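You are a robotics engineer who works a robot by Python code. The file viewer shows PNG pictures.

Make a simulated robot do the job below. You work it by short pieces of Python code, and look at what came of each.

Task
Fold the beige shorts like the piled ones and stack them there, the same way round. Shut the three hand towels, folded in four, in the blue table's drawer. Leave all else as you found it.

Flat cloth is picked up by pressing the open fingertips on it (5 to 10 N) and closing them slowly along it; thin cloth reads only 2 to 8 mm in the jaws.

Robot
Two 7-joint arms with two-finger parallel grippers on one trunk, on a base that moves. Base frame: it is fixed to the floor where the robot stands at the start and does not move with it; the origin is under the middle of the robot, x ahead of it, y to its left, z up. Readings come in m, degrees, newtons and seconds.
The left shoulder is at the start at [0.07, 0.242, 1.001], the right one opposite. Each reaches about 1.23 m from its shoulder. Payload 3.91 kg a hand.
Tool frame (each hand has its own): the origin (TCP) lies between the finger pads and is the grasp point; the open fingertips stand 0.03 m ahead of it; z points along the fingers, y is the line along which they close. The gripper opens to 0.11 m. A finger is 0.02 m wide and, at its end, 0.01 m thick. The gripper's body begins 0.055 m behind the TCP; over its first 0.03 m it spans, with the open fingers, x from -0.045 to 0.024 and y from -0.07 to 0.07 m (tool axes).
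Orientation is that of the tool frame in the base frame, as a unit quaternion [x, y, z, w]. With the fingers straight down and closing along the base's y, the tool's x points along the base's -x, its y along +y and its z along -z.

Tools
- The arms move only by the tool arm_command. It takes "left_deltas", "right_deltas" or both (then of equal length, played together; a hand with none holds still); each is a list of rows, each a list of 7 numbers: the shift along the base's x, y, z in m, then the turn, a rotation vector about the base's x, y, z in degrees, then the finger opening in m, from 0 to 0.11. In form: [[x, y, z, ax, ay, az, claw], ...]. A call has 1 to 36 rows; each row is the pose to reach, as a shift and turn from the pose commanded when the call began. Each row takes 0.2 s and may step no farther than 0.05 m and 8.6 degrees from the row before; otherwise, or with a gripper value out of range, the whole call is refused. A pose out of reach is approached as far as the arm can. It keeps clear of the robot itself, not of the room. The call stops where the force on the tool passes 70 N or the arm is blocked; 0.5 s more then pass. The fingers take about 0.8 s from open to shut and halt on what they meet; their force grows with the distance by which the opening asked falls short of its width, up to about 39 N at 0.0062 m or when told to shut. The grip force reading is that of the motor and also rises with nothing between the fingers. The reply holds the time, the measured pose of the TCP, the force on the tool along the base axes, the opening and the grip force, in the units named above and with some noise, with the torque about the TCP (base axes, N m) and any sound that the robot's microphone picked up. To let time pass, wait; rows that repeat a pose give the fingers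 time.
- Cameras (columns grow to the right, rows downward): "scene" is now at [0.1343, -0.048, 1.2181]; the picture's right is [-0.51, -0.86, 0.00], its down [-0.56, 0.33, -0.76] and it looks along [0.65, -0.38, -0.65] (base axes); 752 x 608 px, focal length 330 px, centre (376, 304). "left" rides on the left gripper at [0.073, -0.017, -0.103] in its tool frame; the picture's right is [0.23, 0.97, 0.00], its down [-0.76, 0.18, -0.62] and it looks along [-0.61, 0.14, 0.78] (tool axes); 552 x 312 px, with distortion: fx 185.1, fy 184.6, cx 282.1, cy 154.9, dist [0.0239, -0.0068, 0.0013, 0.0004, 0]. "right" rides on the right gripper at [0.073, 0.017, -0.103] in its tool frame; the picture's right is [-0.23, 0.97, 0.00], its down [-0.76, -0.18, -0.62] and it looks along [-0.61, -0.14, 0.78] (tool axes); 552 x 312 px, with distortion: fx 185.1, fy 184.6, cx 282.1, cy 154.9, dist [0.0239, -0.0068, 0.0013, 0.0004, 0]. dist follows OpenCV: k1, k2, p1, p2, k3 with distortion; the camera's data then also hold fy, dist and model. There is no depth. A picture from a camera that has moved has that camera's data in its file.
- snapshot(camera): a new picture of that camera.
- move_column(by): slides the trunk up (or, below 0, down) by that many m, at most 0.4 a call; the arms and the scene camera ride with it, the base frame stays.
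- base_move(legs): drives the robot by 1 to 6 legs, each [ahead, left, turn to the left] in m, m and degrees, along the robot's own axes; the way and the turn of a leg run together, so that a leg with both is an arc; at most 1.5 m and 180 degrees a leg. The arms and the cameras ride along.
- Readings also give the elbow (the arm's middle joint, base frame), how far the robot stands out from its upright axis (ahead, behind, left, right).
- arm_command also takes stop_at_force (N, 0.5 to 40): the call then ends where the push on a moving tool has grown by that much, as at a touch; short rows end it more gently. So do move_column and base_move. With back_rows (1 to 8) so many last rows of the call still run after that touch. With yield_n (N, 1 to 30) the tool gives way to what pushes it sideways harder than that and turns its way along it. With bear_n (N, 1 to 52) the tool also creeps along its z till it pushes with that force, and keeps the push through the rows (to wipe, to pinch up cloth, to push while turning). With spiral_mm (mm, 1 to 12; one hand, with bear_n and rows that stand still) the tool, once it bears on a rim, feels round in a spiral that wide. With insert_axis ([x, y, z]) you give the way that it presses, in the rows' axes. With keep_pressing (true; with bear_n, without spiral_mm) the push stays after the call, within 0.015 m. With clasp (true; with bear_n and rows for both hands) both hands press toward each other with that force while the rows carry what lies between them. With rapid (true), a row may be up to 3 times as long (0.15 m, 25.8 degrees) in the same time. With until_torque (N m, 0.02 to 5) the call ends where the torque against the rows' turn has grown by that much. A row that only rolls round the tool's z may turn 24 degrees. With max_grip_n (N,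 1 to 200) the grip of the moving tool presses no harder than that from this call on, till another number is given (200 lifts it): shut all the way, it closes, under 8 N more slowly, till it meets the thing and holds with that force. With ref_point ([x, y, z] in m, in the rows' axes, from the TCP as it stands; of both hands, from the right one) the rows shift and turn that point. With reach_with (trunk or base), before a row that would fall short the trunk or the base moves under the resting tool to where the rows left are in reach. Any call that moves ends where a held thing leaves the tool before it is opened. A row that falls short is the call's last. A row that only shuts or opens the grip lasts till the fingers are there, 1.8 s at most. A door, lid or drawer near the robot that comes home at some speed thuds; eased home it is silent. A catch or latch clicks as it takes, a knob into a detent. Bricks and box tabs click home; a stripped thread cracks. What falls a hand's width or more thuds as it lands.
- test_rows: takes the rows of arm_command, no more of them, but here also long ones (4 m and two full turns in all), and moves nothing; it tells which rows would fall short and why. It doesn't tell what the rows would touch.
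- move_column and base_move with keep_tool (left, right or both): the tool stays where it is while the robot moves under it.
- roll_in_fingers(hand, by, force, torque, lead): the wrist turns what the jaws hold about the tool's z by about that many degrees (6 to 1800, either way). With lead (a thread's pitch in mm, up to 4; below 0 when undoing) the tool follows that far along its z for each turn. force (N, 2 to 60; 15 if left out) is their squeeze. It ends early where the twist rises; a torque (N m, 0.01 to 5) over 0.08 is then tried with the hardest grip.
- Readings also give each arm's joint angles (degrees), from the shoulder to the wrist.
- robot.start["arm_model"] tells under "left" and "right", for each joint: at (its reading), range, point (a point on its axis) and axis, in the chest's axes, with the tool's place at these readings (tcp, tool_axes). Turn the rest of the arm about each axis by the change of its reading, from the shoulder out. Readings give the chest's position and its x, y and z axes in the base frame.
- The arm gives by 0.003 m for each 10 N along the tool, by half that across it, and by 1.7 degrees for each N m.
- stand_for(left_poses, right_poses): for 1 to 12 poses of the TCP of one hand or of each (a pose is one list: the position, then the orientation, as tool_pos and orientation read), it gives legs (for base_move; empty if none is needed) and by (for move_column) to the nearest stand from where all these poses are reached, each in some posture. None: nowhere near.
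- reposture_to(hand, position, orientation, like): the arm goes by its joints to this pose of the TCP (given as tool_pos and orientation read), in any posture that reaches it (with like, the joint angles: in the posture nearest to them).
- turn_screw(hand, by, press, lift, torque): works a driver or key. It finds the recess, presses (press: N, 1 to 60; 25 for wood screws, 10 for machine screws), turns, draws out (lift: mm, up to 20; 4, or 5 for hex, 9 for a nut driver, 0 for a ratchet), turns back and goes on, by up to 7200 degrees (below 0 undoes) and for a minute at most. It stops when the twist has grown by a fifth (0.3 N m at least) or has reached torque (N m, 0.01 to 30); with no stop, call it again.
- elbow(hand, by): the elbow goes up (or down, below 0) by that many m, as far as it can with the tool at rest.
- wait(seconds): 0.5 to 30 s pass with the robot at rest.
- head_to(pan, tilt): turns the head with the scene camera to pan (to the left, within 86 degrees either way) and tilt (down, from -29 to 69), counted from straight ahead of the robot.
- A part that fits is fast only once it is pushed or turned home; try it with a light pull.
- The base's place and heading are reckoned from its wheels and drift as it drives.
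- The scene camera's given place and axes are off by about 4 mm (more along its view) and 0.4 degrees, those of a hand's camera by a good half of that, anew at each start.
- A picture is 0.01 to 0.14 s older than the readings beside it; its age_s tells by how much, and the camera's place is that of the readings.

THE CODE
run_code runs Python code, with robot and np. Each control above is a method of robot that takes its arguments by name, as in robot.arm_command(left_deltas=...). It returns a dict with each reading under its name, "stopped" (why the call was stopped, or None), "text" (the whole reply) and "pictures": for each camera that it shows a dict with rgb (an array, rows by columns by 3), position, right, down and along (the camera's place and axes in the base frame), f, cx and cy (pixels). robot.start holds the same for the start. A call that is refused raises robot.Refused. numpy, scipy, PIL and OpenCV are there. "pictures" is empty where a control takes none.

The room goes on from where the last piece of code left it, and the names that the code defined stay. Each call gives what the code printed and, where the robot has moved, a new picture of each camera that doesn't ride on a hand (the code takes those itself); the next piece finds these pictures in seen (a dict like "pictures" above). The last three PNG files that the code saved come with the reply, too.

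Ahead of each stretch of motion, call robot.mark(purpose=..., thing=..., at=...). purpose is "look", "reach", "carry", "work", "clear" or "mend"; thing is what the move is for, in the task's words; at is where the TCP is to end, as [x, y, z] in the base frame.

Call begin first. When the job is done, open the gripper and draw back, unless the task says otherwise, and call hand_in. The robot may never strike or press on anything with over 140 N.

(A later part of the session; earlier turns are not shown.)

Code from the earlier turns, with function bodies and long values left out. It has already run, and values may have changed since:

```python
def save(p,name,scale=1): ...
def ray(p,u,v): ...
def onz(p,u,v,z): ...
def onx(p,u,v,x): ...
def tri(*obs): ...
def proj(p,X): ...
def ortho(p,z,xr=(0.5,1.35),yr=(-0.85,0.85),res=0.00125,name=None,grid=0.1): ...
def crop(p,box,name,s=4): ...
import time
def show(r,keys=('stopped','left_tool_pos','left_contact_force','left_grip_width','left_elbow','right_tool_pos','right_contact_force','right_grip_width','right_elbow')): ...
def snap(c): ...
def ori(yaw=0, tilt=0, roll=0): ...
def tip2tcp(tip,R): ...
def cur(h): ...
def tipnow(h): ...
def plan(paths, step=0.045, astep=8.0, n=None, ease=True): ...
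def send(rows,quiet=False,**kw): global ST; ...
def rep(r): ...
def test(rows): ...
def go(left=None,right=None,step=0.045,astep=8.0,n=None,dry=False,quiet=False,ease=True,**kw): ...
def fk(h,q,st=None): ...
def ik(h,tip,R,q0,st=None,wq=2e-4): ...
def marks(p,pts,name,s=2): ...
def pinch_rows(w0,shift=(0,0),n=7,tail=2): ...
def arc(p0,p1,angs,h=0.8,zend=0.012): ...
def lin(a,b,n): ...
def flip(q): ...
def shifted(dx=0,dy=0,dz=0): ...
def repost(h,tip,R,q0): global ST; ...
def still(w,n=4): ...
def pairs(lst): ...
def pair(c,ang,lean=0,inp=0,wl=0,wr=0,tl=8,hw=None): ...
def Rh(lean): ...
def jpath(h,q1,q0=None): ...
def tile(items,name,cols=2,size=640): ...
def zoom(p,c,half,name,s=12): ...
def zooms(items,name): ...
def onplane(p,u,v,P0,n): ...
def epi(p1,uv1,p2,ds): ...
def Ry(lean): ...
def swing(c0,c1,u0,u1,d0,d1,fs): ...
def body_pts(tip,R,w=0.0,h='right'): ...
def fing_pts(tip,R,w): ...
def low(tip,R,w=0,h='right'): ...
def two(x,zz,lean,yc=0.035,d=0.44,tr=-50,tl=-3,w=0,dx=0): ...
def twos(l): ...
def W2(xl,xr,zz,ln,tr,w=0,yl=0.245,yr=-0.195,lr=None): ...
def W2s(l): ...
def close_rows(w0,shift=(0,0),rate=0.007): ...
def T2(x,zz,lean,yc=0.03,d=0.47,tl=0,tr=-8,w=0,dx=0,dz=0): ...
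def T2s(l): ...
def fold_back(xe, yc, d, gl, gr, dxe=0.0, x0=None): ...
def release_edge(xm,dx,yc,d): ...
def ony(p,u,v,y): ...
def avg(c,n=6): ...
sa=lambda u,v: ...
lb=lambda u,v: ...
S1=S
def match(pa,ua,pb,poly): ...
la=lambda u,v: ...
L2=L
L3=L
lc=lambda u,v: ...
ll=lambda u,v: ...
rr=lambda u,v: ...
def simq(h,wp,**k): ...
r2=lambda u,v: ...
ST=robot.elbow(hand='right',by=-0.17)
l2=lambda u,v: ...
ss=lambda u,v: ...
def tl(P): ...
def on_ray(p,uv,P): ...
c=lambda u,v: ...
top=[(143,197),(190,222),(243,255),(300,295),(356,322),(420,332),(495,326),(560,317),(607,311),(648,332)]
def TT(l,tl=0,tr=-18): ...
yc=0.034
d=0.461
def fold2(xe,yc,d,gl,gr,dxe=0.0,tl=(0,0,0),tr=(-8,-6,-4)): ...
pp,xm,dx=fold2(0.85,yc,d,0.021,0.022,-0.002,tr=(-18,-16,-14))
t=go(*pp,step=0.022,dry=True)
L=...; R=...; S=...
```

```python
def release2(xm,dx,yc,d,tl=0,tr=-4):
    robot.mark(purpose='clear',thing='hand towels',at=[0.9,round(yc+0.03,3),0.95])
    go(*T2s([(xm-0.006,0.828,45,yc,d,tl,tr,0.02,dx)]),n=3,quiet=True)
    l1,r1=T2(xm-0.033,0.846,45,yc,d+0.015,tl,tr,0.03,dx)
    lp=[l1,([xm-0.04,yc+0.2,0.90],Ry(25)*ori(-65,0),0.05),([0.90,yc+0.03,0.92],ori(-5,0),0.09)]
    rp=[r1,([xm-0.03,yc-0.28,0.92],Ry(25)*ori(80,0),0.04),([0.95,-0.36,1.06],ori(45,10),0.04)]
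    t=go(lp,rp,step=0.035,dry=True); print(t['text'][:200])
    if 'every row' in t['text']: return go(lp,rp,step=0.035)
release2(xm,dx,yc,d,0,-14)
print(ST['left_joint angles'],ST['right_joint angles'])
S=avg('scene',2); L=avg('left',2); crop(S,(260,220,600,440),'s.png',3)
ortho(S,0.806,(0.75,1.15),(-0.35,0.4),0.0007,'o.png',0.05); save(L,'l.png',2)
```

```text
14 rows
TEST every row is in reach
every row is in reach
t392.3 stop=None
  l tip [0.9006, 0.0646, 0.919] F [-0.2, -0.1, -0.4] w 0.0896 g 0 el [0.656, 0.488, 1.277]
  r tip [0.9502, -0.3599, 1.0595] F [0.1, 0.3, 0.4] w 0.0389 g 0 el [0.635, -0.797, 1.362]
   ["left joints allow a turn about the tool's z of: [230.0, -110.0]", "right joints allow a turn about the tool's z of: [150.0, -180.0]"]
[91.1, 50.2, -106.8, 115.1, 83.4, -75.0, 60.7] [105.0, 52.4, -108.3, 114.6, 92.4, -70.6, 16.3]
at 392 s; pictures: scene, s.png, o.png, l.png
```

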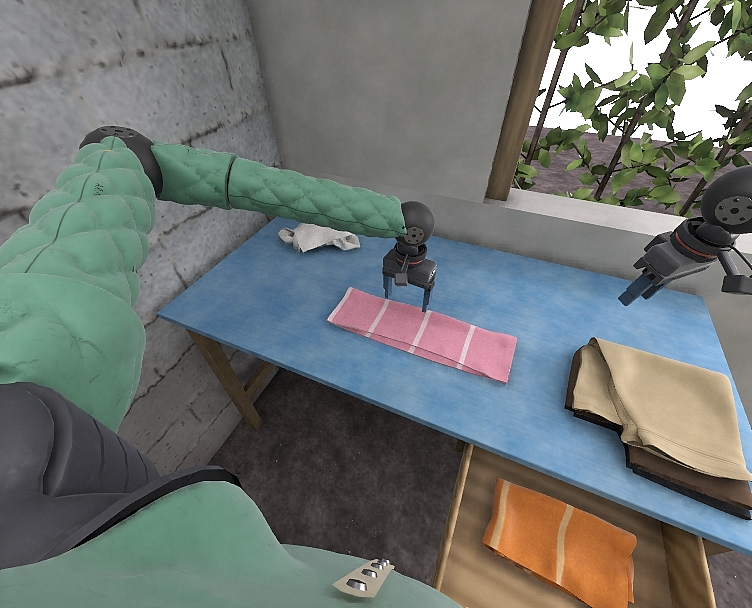

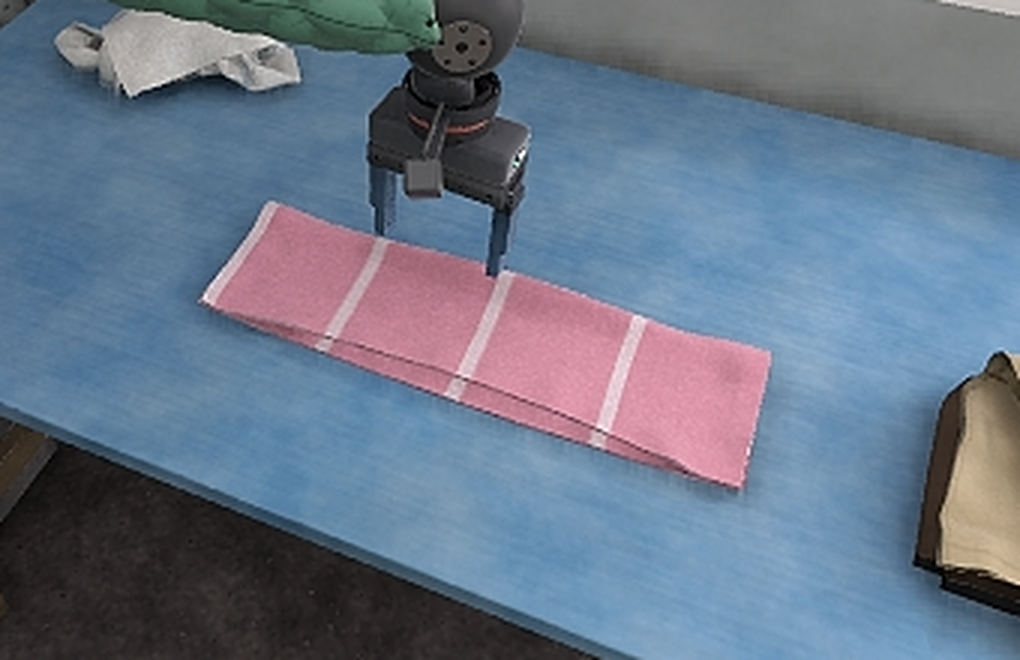

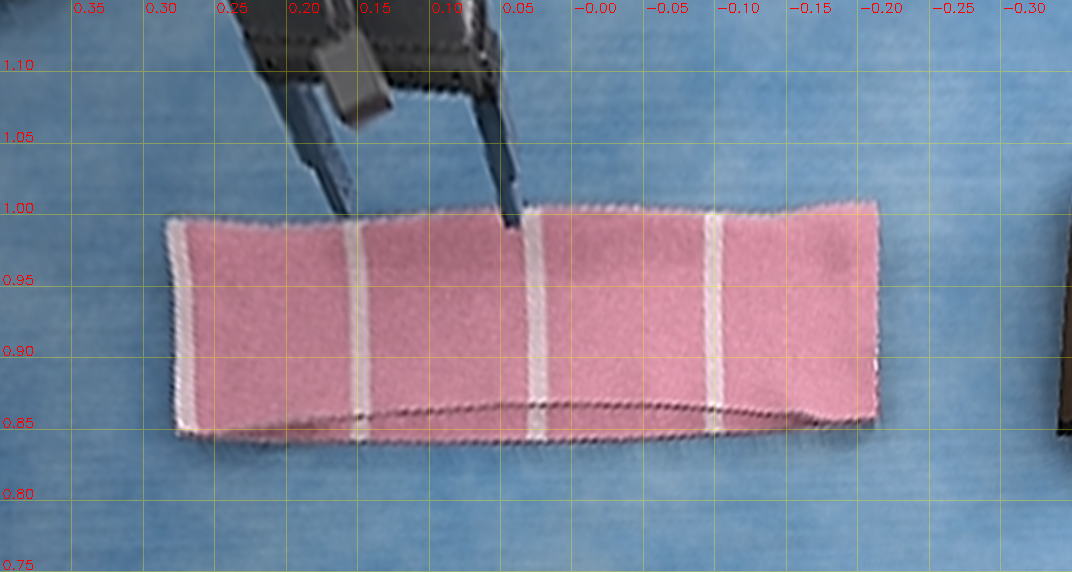

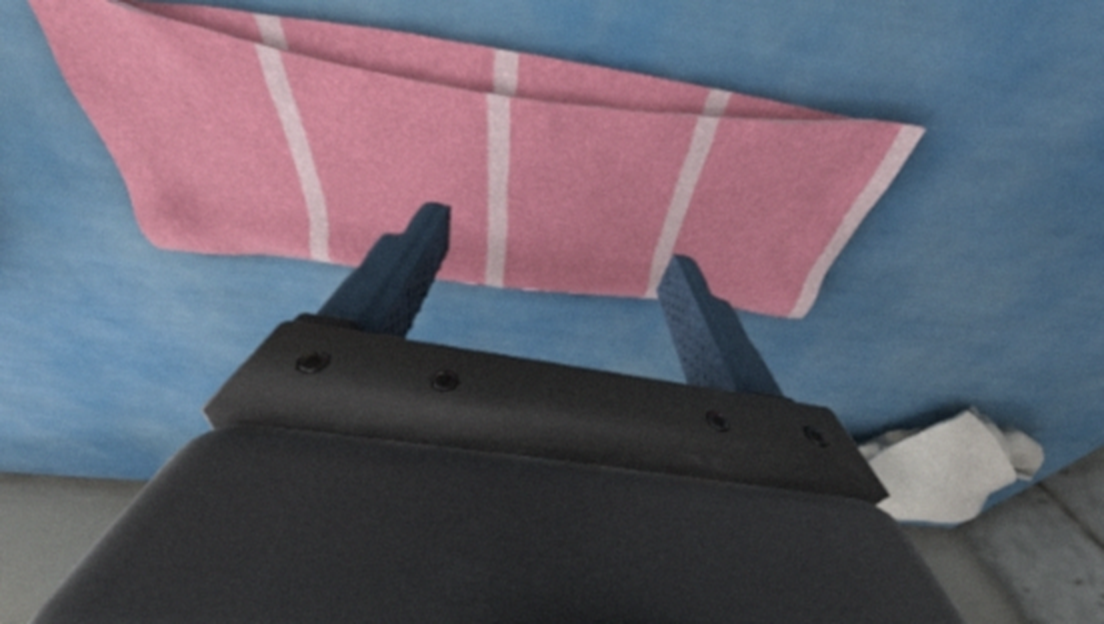

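```python
pts=[onz(L,u/2,v/2,z).round(3) for u,v,z in [(507,51,0.802),(498,96,0.806),(497,200,0.808),(495,286,0.812),(925,127,0.806),(803,318,0.812),(155,247,0.812)]]; print(pts)
ym=(pts[1][1]+pts[2][1])/2+0.006; xmid=(pts[0][0]+pts[3][0])/2; print(xmid,ym)
assert abs(ym-0.032)<0.012 and abs(xmid-0.92)<0.015
ym=(ym+0.032)/2
robot.mark(purpose='reach',thing='hand towels',at=[round(xmid,3),round(ym,3),0.836])
go(left=[([xmid-0.003,ym+0.003,0.85],ori(0,0),0.09),([xmid-0.001,ym,0.812],ori(0,0),0.09)],step=0.03,quiet=True)
send({'left':still(0.09,4)},bear_n=9)
robot.mark(purpose='work',thing='hand towels',at=[round(xmid,3),round(ym,3),0.836])
send({'left':close_rows(0.09,(0.003,0),0.007)},bear_n=9)
L=snap('left'); save(L,'l.png',2); S=snap('scene'); crop(S,(300,240,560,420),'s.png',4)
```

```text
[array([0.847, 0.025, 0.802]), array([0.869, 0.021, 0.806]), array([0.931, 0.023, 0.808]), array([1.   , 0.024, 0.812]), array([0.849, 0.277, 0.806]), array([0.995, 0.28 , 0.812]), array([ 1.001, -0.218,  0.812])]
0.9235 0.027999999999999997
t395.3 stop=None
  l tip [0.9215, 0.03, 0.8067] F [-0.3, 1.0, 7.1] w 0.0896 g 0 el [0.697, 0.44, 1.223]
  r tip [0.95, -0.3606, 1.0599] F [0.3, 0.0, 0.2] w 0.0389 g 0 el [0.635, -0.797, 1.364]
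   ["left joints allow a turn about the tool's z of: [240.0, -110.0]"]
t401.1 stop=None
  l tip [0.9247, 0.0293, 0.8063] F [-0.3, -1.4, 9.6] w 0.0084 g 26 el [0.697, 0.439, 1.221]
  r tip [0.9503, -0.3608, 1.0598] F [0.2, 0.1, 0.2] w 0.0389 g 0 el [0.636, -0.797, 1.364]
   ["left joints allow a turn about the tool's z of: [240.0, -110.0]"]
at 401 s; pictures: scene, l.png, s.png
```

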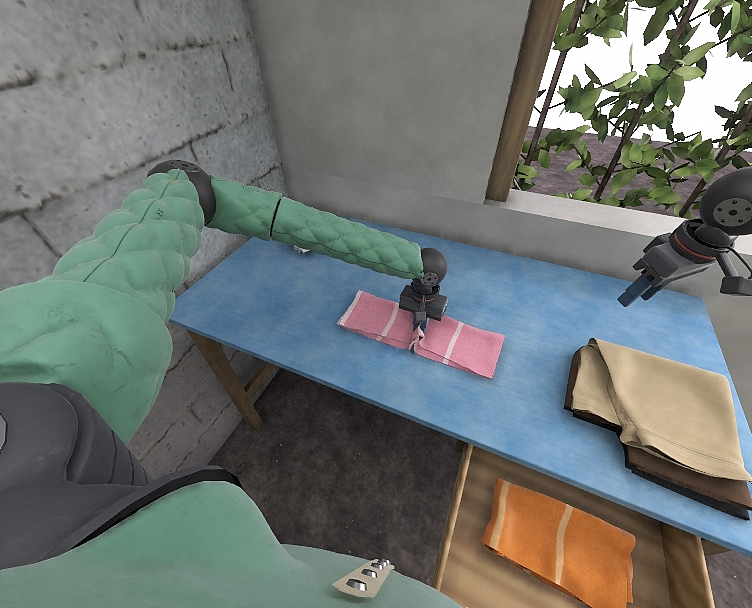

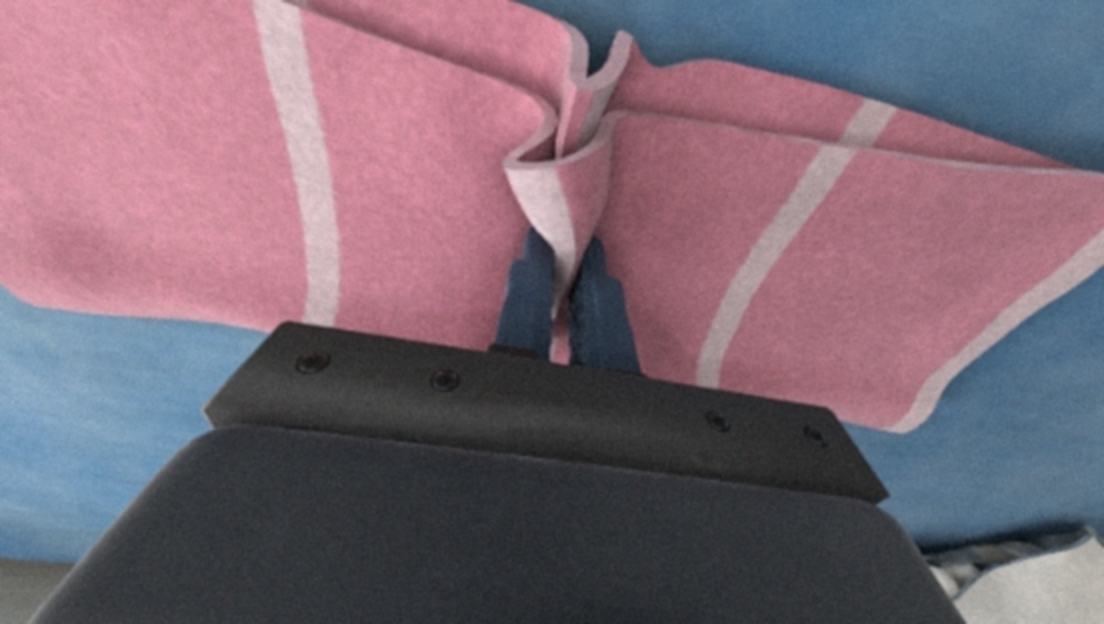

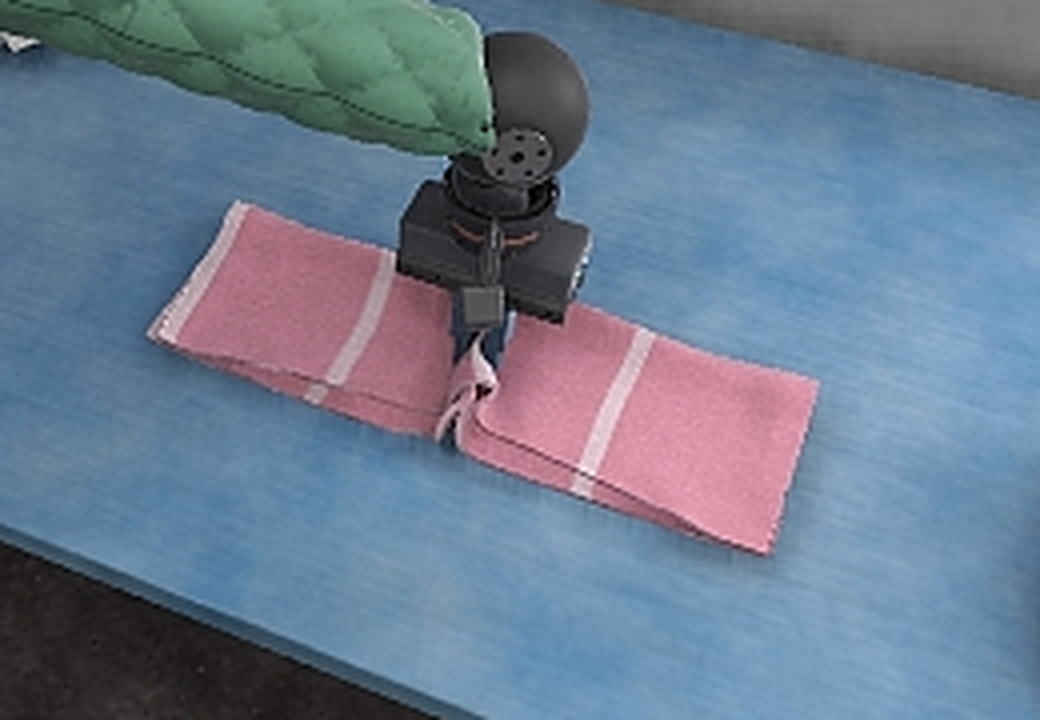

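```python
p=tipnow('left')
robot.mark(purpose='work',thing='hand towels',at=[0.92,0.03,1.085])
go(left=[([p[0],p[1],0.86],ori(0,0),0),([p[0]-0.002,p[1],1.055],ori(0,0),0)],step=0.025)
time.sleep(0.5)
S=avg('scene',2); L=snap('left'); save(L,'l.png',2); crop(S,(340,160,540,400),'s.png',4)
ortho(S,0.69,(0.38,0.75),(-0.65,-0.12),0.0006,'o.png',0.05)
```

```text
t404.1 stop=None
  l tip [0.9218, 0.0303, 1.051] F [-0.2, 0.1, -0.9] w 0.0081 g 25 el [0.673, 0.467, 1.334]
  r tip [0.9502, -0.3603, 1.0599] F [0.2, -0.1, 0.8] w 0.0389 g 0 el [0.635, -0.797, 1.365]
   ["left joints allow a turn about the tool's z of: [230.0, -100.0]"]
at 405 s; pictures: scene, l.png, s.png, o.png
```

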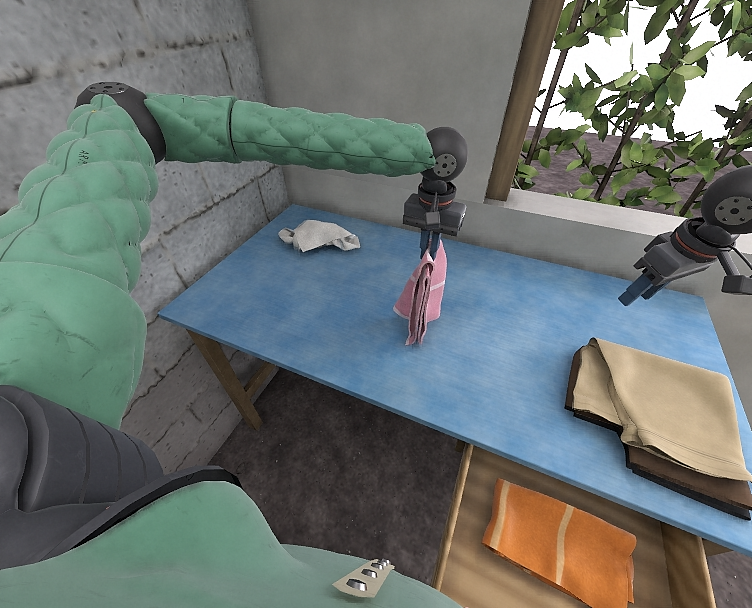

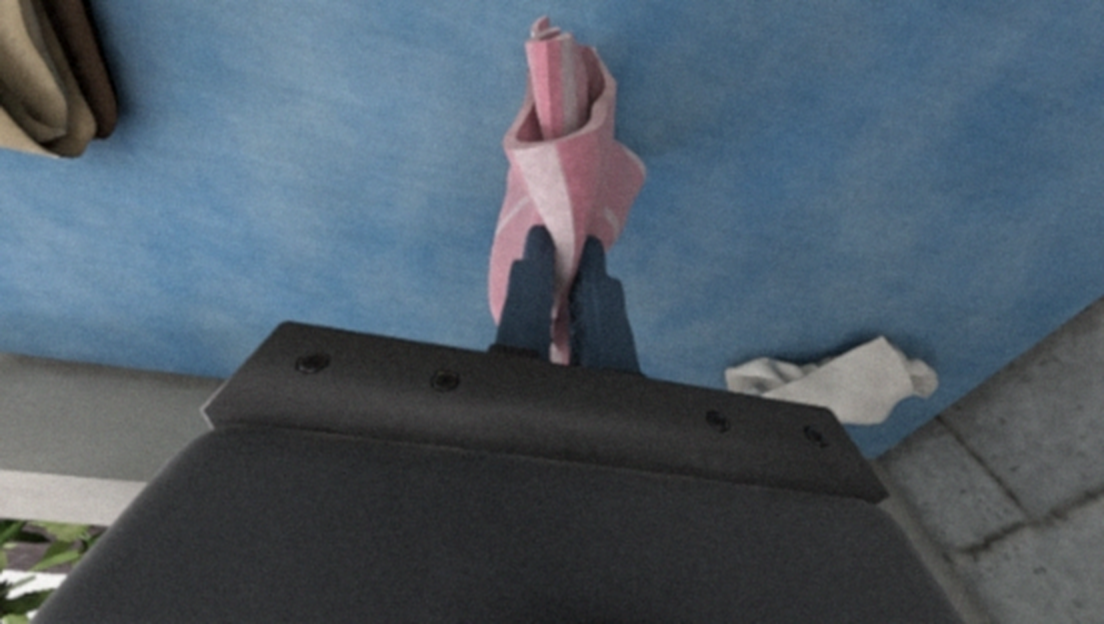

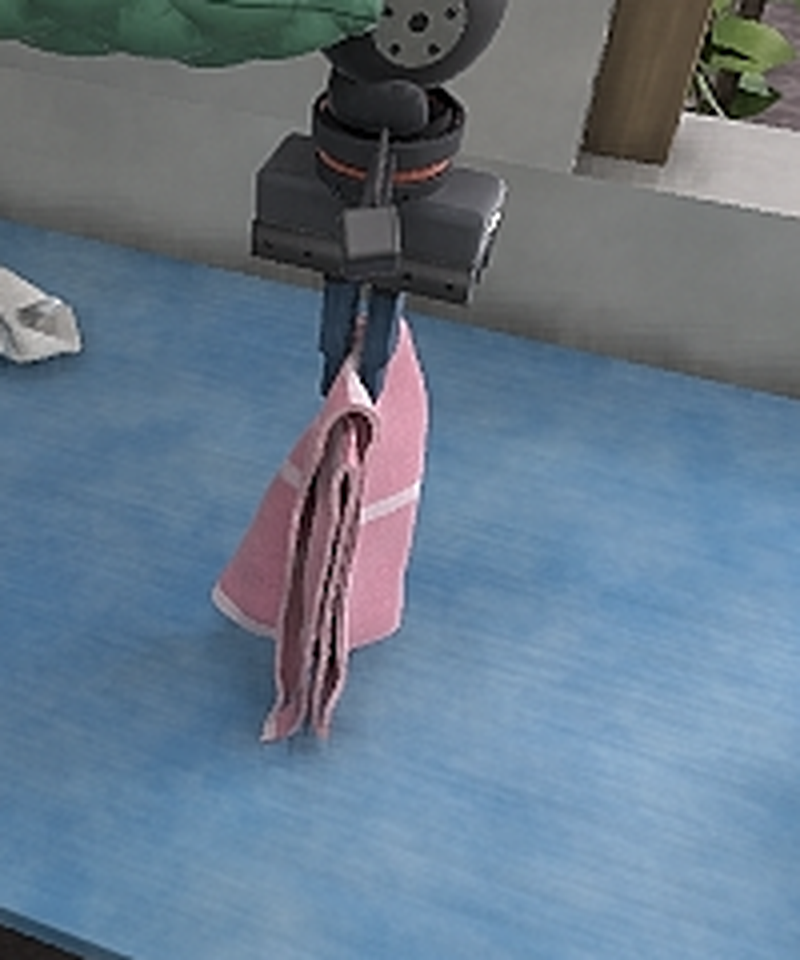

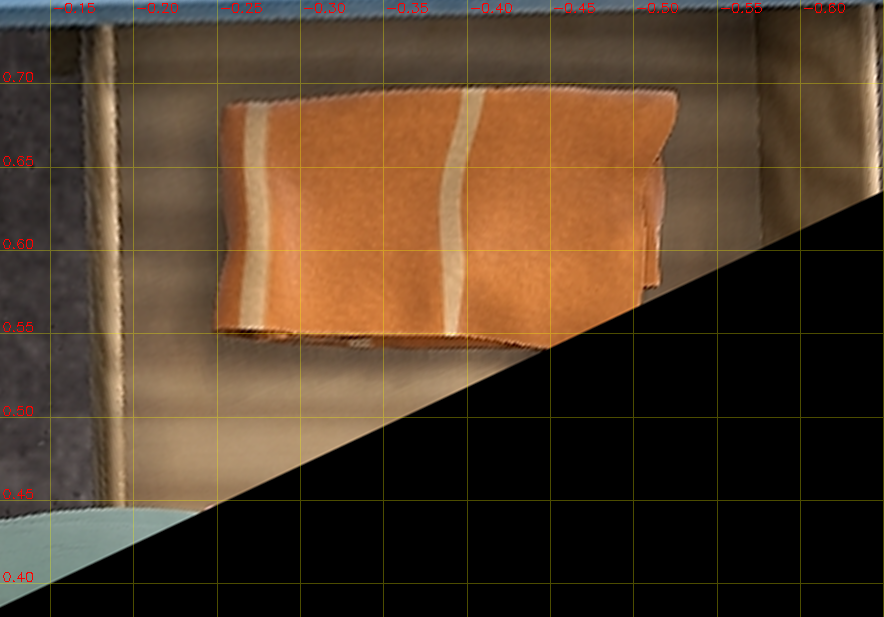

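```python
wp=[([0.74,-0.12,1.06],ori(0,0),0),([0.635,-0.28,1.04],ori(1,0),0),([0.613,-0.49,0.965],ori(1,0),0)]
t=go(left=wp,step=0.035,dry=True); print(t['text'][:200])
if 'every row' in t['text']:
    robot.mark(purpose='carry',thing='hand towels',at=[0.615,-0.28,0.755])
    go(left=wp,step=0.035)
    time.sleep(0.7)
    S=avg('scene',2); L=avg('left',3); save(L,'l.png',2); crop(S,(440,380,752,608),'s.png',3)
```

```text
19 rows
TEST every row is in reach
every row is in reach
t410.6 stop=None
  l tip [0.6133, -0.4901, 0.9648] F [-0.3, 0.6, -0.8] w 0.0082 g 25 el [0.809, -0.039, 1.289]
  r tip [0.9508, -0.36, 1.0597] F [0.2, 0.1, 0.4] w 0.0389 g 0 el [0.639, -0.793, 1.366]
   ["left joints allow a turn about the tool's z of: [290.0, -50.0]"]
at 411 s; pictures: scene, l.png, s.png
```

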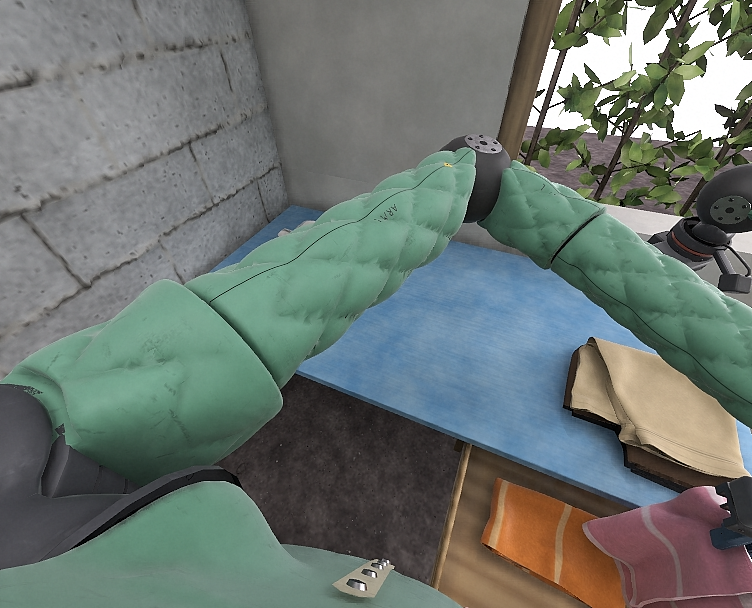

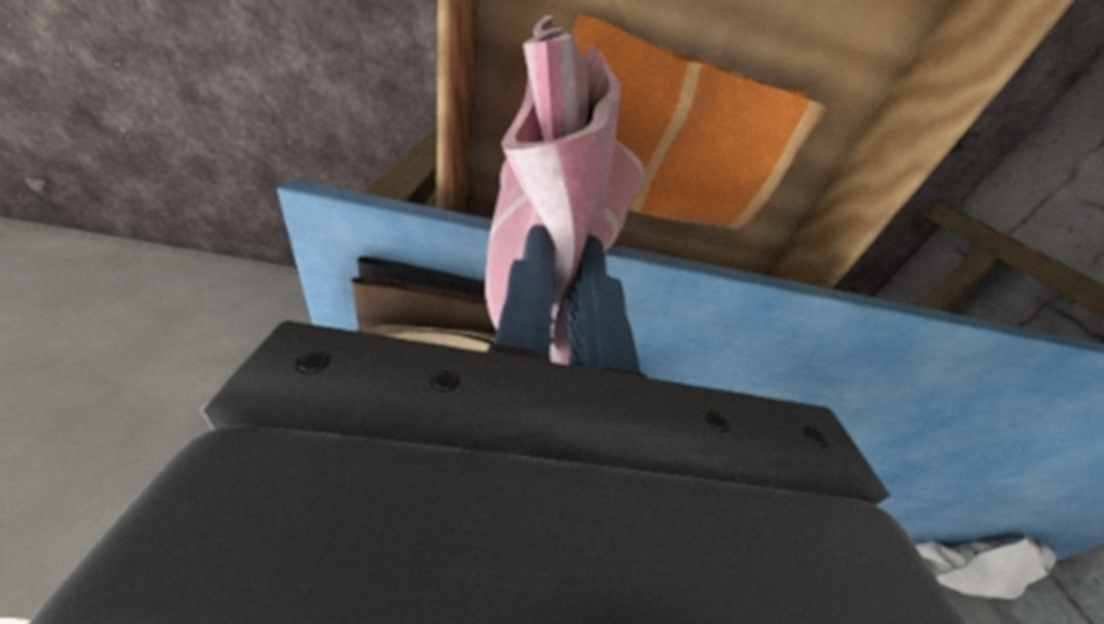

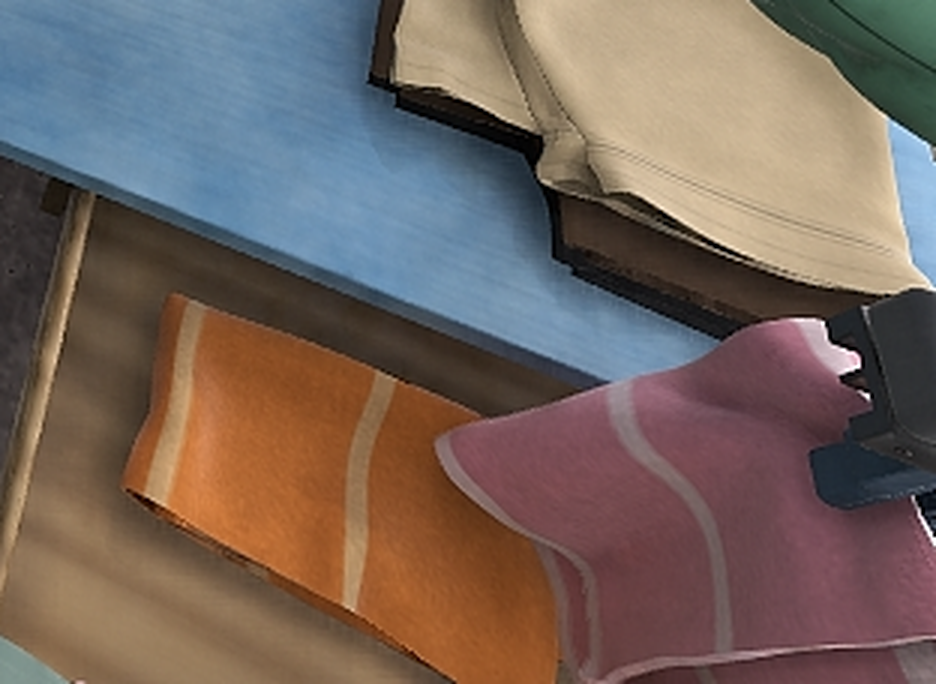

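```python
sc=lambda u,v:(S,440+u/3,380+v/3); lq=lambda u,v:(L,u/2,v/2)
print('curl',tri(lq(643,170),sc(437,447)))
print('near bottom',tri(lq(592,47),sc(590,682)))
for a,b in [((812,100),(158,503)),((695,63),(350,608)),((735,226),(195,303)),((638,211),(385,374))]: print(tri(lq(*a),sc(*b)))
```

```text
curl (array([ 0.6342, -0.4118,  0.757 ]), [0.0037, 0.0037])
near bottom (array([ 0.5539, -0.4842,  0.7665]), [0.0007, 0.0007])
(array([ 0.5484, -0.2706,  0.7054]), [0.0005, 0.0005])
(array([ 0.5469, -0.3874,  0.702 ]), [0.0, 0.0])
(array([ 0.6802, -0.2715,  0.7028]), [0.0008, 0.0008])
(array([ 0.6817, -0.3923,  0.7226]), [0.0005, 0.0005])
at 411 s; pictures: none, as the robot has not moved
```

```python
wp=[([0.613,-0.31,0.96],ori(1,0,0),0),([0.613,-0.279,0.918],ori(1,0,0),0),([0.613,-0.33,0.872],ori(1,0,5),0),([0.613,-0.41,0.807],ori(1,0,12),0),([0.613,-0.492,0.738],ori(1,0,18),0)]
print([low(p,R_,0.03,'left') for p,R_,_ in wp])
t=go(left=wp,step=0.024,dry=True); print(t['text'][:200])
if 'every row' in t['text']:
    robot.mark(purpose='carry',thing='hand towels',at=[0.613,-0.501,0.767])
    go(left=wp,step=0.024)
    S=snap('scene'); L=snap('left'); save(L,'l.png',2); crop(S,(440,380,752,608),'s.png',3)
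```

```text
[(np.float64(1.045), np.float64(0.96)), (np.float64(1.003), np.float64(0.918)), (np.float64(0.951), np.float64(0.87)), (np.float64(0.876), np.float64(0.802)), (np.float64(0.797), np.float64(0.73))]
22 rows
TEST every row is in reach
every row is in reach
t418.4 stop=None
  l tip [0.6129, -0.4919, 0.7377] F [0.0, 0.4, 0.1] w 0.0081 g 25 el [0.758, -0.103, 1.109]
  r tip [0.9507, -0.3604, 1.0595] F [0.2, 0.6, 0.5] w 0.0389 g 0 el [0.639, -0.793, 1.367]
   ["left joints allow a turn about the tool's z of: [280.0, -60.0]"]
at 418 s; pictures: scene, l.png, s.png
```

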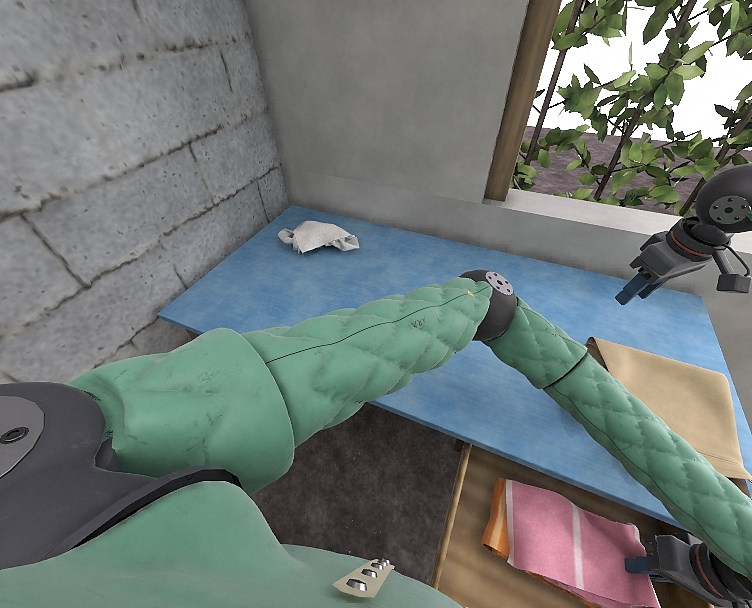

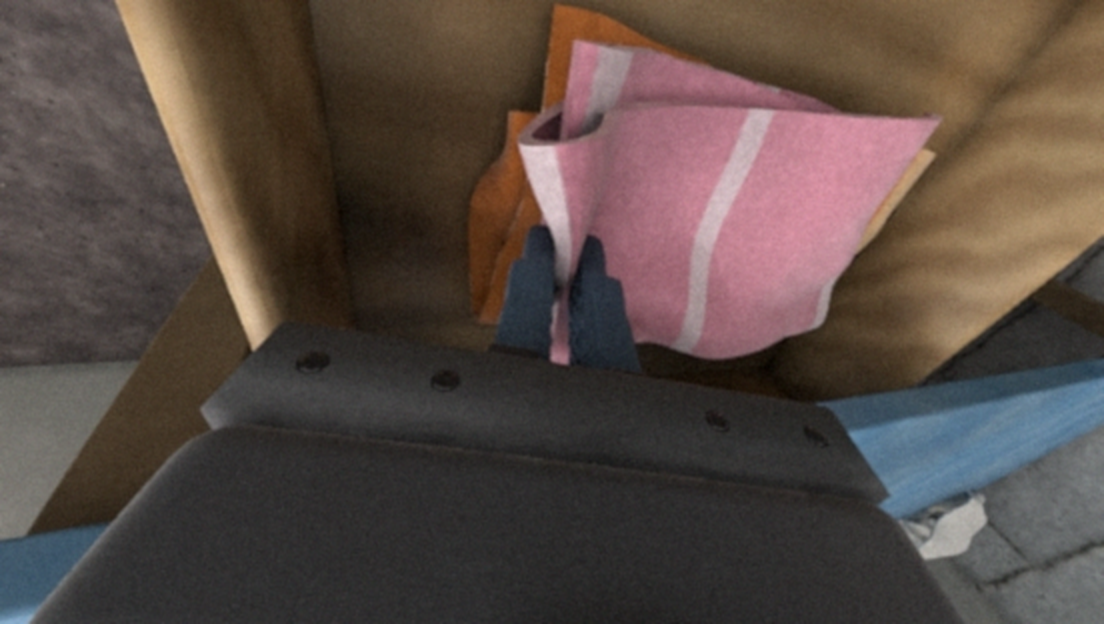

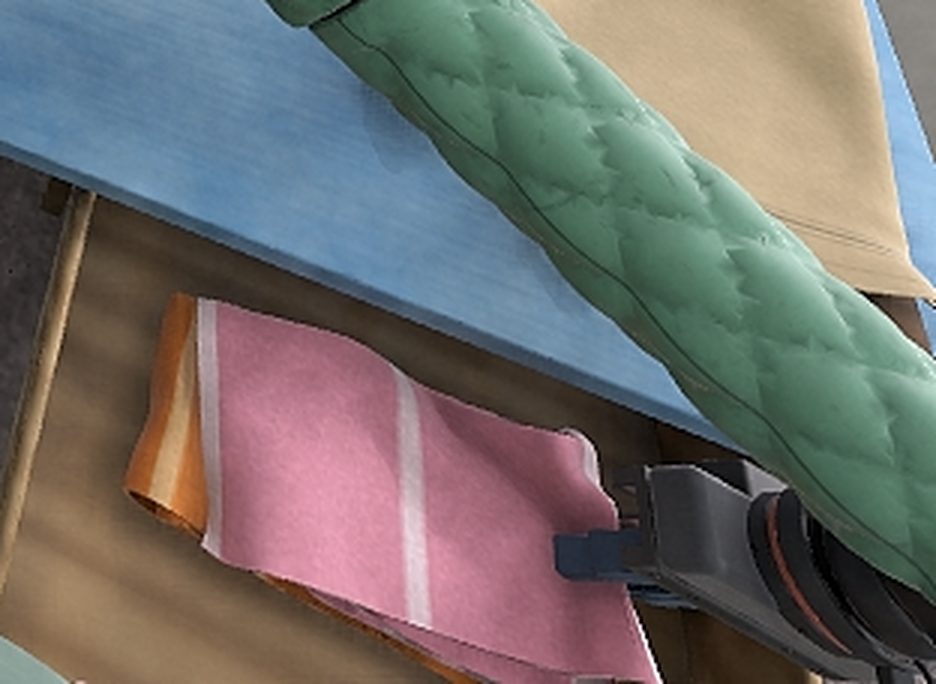

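```python
robot.mark(purpose='clear',thing='hand towels',at=[0.63,-0.40,0.97])
go(left=[([0.613,-0.494,0.738],ori(1,0,18),0.028)],n=2,quiet=True)
go(left=[([0.613,-0.511,0.762],ori(1,0,18),0.03),([0.615,-0.52,0.83],ori(1,0,10),0.035),([0.63,-0.42,0.95],ori(3,0,0),0.04)],step=0.035)
S=avg('scene',2); L=avg('left',3); save(L,'l.png',2); crop(S,(440,380,752,608),'s.png',3)
print(tri((L2,454,204.5),(L3,413,121)),tri((L3,413,121),(S1,304,252.2)),tri((L2,454,204.5),(S1,304,252.2)))
crop(L3,(385,20,552,200),'a.png',6)
```

```text
t422.0 stop=None
  l tip [0.6298, -0.4195, 0.9499] F [-0.4, 0.1, -0.1] w 0.0401 g 0 el [0.818, 0.043, 1.205]
  r tip [0.9507, -0.3608, 1.0595] F [0.0, 0.4, 0.5] w 0.0389 g 0 el [0.638, -0.794, 1.367]
   ["left joints allow a turn about the tool's z of: [290.0, -50.0]"]
(array([1.0807, 0.5068, 0.8143]), [0.0002, 0.0002]) (array([1.0792, 0.5069, 0.8132]), [0.002, 0.002]) (array([1.0768, 0.5062, 0.8146]), [0.0015, 0.0015])
at 422 s; pictures: scene, l.png, s.png, a.png
```

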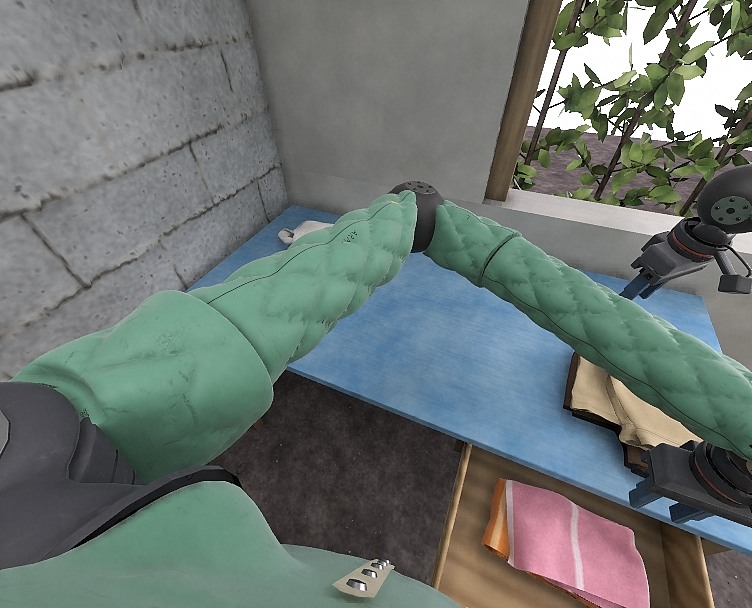

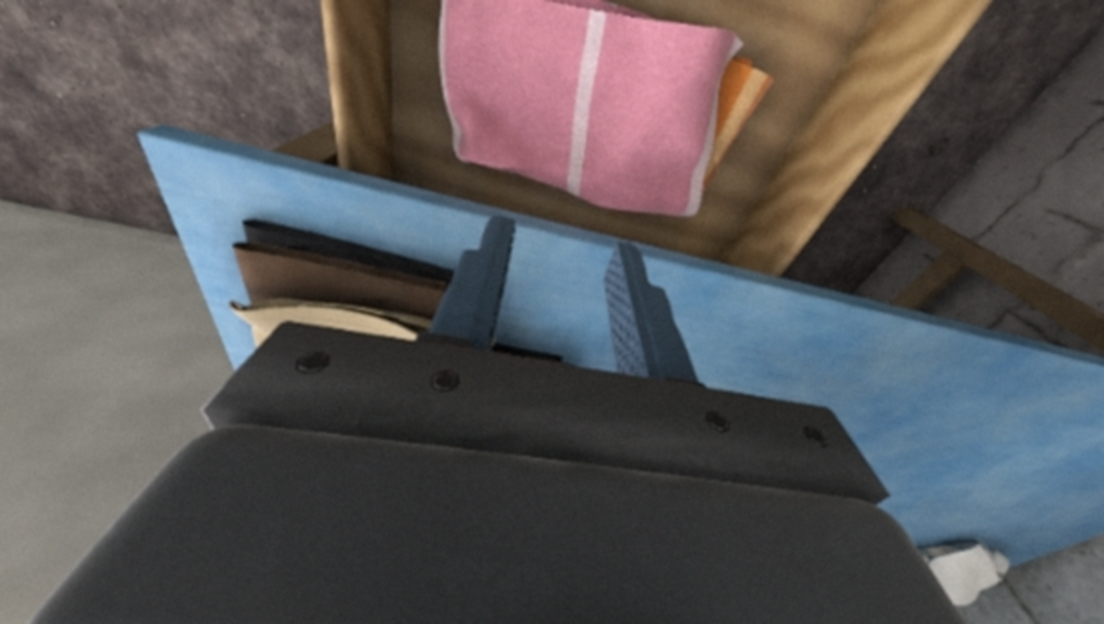

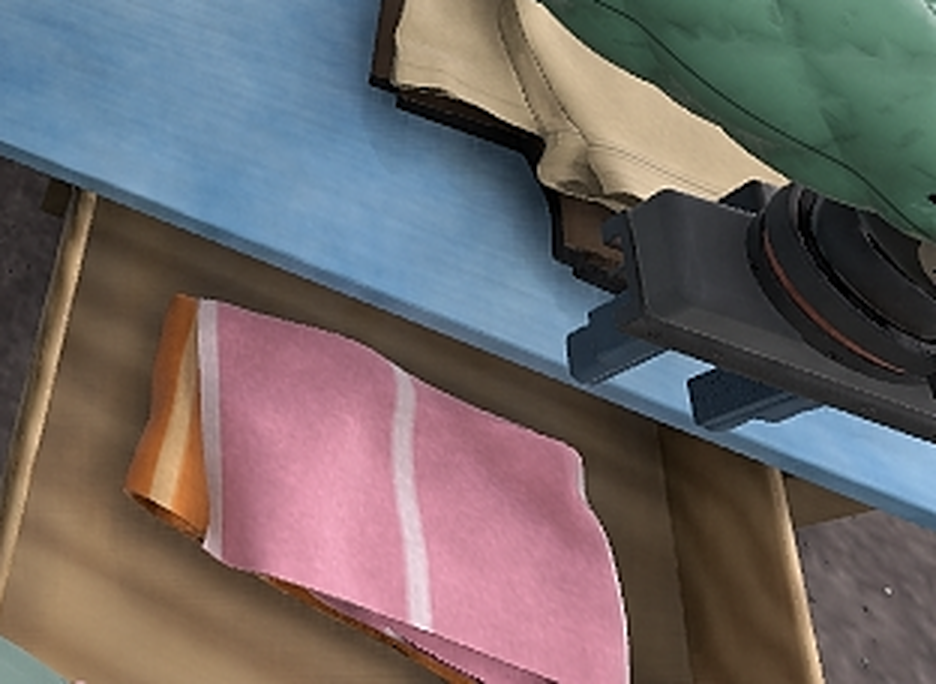

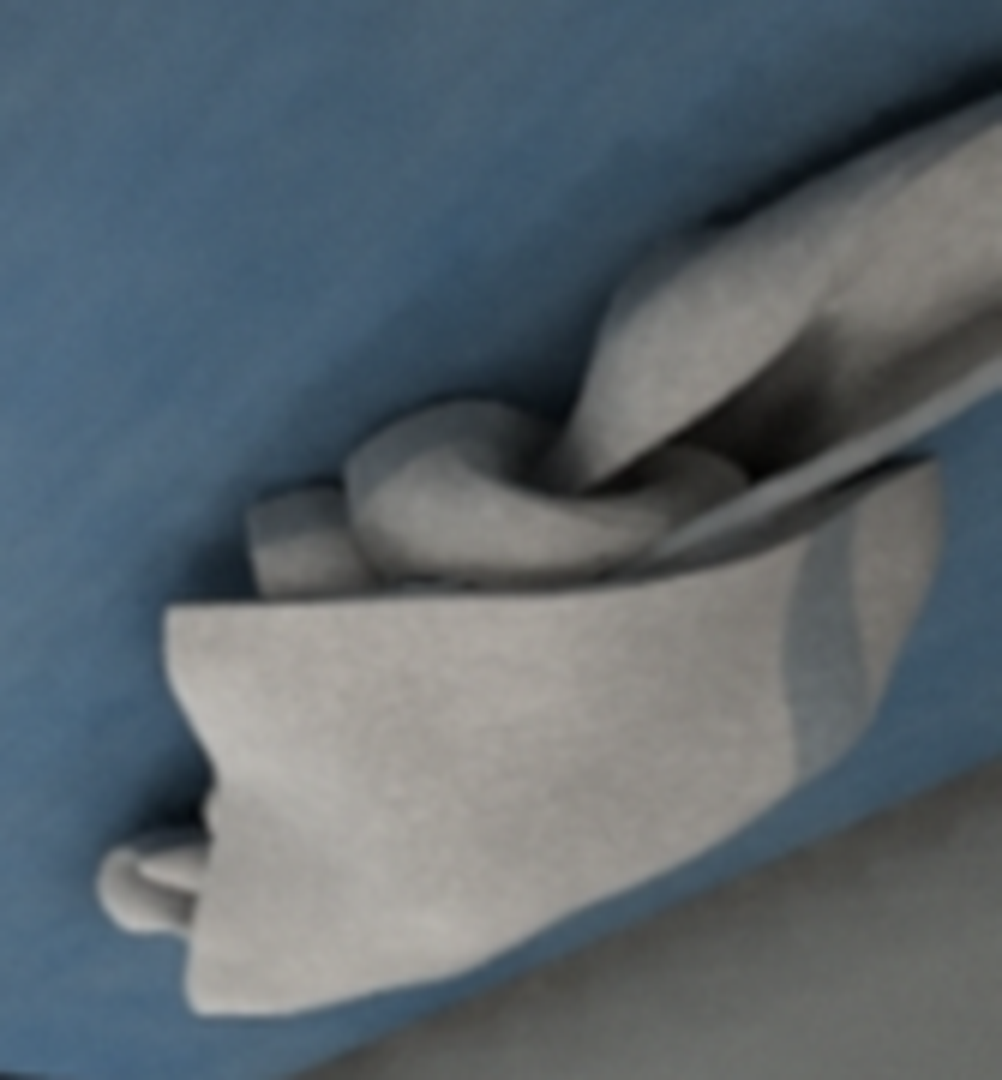

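```python
sc=lambda u,v:(S,440+u/3,380+v/3); lq=lambda u,v:(L,u/2,v/2)
for a,b in [((597,12),(420,628)),((573,193),(402,370)),((692,214),(207,301)),((742,45),(205,545)),((457,158),(575,447))]: print(tri(lq(*a),sc(*b)))
far=[lq(*q)[1:] for q in [(457,158),(510,172),(573,193),(610,207),(650,213),(692,214)]]
for q in [(260,315),(310,330),(350,342),(460,405),(520,425)]: print('far',match(S,sc(*q)[1:],L,far))
st=[lq(*q)[1:] for q in [(597,12),(590,60),(582,120),(573,193)]]
for q in [(402,420),(403,480),(412,550)]: print('stripe',match(S,sc(*q)[1:],L,st))
en=[lq(*q)[1:] for q in [(740,42),(722,70),(715,120),(703,170),(692,214)]]
for q in [(207,350),(211,420),(215,490)]: print('end',match(S,sc(*q)[1:],L,en))
ortho(S,0.72,(0.45,0.75),(-0.62,-0.15),0.0005,'o.png',0.05); ortho(L,0.72,(0.45,0.75),(-0.62,-0.15),0.0005,'o2.png',0.05)
l3=lambda u,v:(385+u/6,20+v/6); c1=lambda u,v:(270+u/10,205+v/10)
eL=[c1(*q) for q in [(340,472),(305,410),(285,350),(262,280),(250,250)]]
for q in [(250,602),(350,600),(450,596),(560,590)]: print('long',match(L3,l3(*q),S1,eL))
eS=[c1(*q) for q in [(340,472),(450,425),(560,378),(690,332),(830,297)]]
for q in [(168,660),(195,725),(215,780),(207,870)]: print('short',match(L3,l3(*q),S1,eS))
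```

```text
(array([ 0.5498, -0.4163,  0.7256]), [0.0009, 0.0009])
(array([ 0.6809, -0.3946,  0.7433]), [0.0, 0.0])
(array([ 0.6726, -0.2725,  0.7337]), [0.0006, 0.0006])
(array([ 0.5372, -0.2978,  0.7187]), [0.0005, 0.0005])
(array([ 0.6879, -0.5053,  0.7236]), [0.0013, 0.0013])
far (array([ 0.673 , -0.3035,  0.7493]), np.float64(0.0), array([333.4, 106.7]))
far (array([ 0.6608, -0.324 ,  0.788 ]), np.float64(0.0), array([330.6, 106.6]))
far (array([ 0.6509, -0.338 ,  0.818 ]), np.float64(0.0), array([329.2, 106.6]))
far (array([ 0.6944, -0.448 ,  0.6986]), np.float64(0.0001), array([259.2,  87.4]))
far (array([ 0.676 , -0.4609,  0.7507]), np.float64(0.0001), array([251.5,  85.1]))
stripe (array([ 0.6531, -0.399 ,  0.735 ]), np.float64(0.0003), array([288.6,  79.5]))
stripe (array([ 0.6224, -0.4041,  0.7263]), np.float64(0.0005), array([291.,  60.]))
stripe (array([ 0.5854, -0.4104,  0.7277]), np.float64(0.0003), array([294.5,  34. ]))
end (array([ 0.6441, -0.2786,  0.7291]), np.float64(0.0005), array([349.7,  92.3]))
end (array([ 0.6037, -0.2887,  0.7258]), np.float64(0.0001), array([355.5,  68.3]))
end (array([ 0.5679, -0.2991,  0.7185]), np.float64(0.0001), array([359.8,  43.3]))
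long (array([1.0842, 0.5224, 0.8285]), np.float64(0.0002), array([300.5, 246. ]))
long (array([1.0954, 0.5344, 0.8366]), np.float64(0.0003), array([299. , 241.6]))
long (array([1.1055, 0.5458, 0.8447]), np.float64(0.0), array([297.6, 237.2]))
long (array([1.1158, 0.5572, 0.8521]), np.float64(0.0003), array([296.2, 233. ]))
short (array([1.0926, 0.4918, 0.8173]), np.float64(0.0001), array([309.9, 249.7]))
short (array([1.1141, 0.475 , 0.8218]), np.float64(0.0003), array([317.2, 246.6]))
short (array([1.133 , 0.4595, 0.8261]), np.float64(0.0003), array([323.8, 243.7]))
short (array([1.1503, 0.4318, 0.8376]), np.float64(0.0004), array([332.9, 240.3]))
at 422 s; pictures: o.png, o2.png
```

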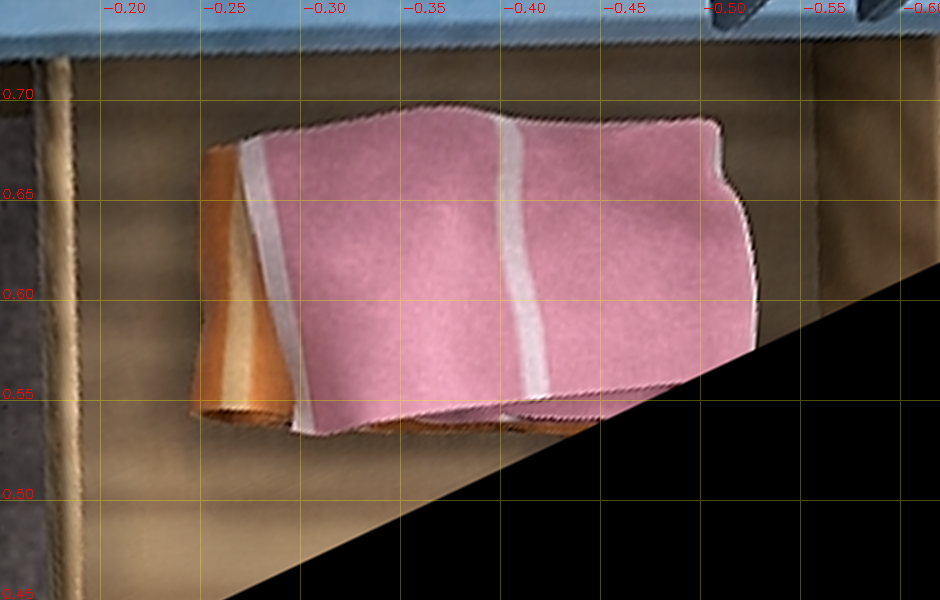

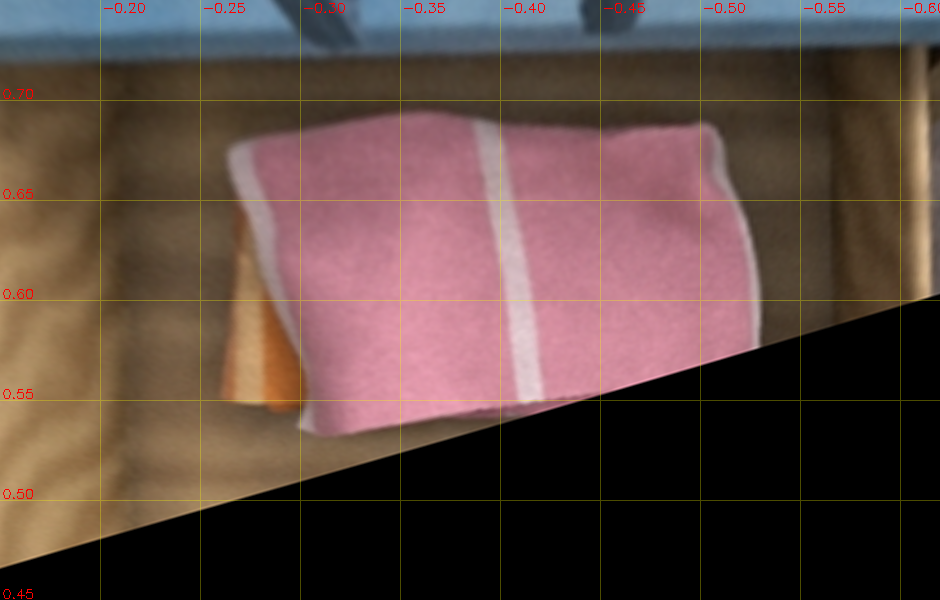

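```python
Rw=ori(75,0,-50); print(Rw.apply([0,0,1]),Rw.apply([0,1,0]))
wp=[([0.72,-0.10,1.0],ori(15,0,-3),0.04),([0.92,0.33,0.95],ori(52,0,-30),0.04),([1.035,0.518,0.86],Rw,0.04)]
simq('left',wp,step=0.09,astep=16) if False else None
t=go(left=wp,dry=True); print(t['text'][:200])
if 'every row' in t['text']:
    robot.mark(purpose='reach',thing='hand towels',at=[1.07,0.512,0.84])
    go(left=wp); print(ST['left_joint angles'])
    S=avg('scene',3); L=avg('left',5); save(L,'l.png',2); crop(S,(250,190,380,290),'s.png',8)
    print(proj(L,np.array([1.08,0.507,0.814])),L['position'])
```

```text
[ 0.73994211 -0.19826689 -0.64278761] [-0.62088515  0.16636568 -0.76604444]
26 rows
TEST every row is in reach
every row is in reach
t428.3 stop=None
  l tip [1.0354, 0.5177, 0.8597] F [-0.2, 2.4, -0.3] w 0.0401 g 0 el [0.416, 0.617, 1.224]
  r tip [0.9507, -0.3586, 1.0599] F [-0.1, 0.0, 0.3] w 0.0389 g 0 el [0.635, -0.796, 1.364]
   ["left joints allow a turn about the tool's z of: [250.0, -90.0]"]
[68.2, 78.4, -93.7, 89.5, 92.6, -14.8, 81.1]
[287.00005082  97.17377635] [0.9291 0.4704 0.9587]
at 428 s; pictures: scene, l.png, s.png
```

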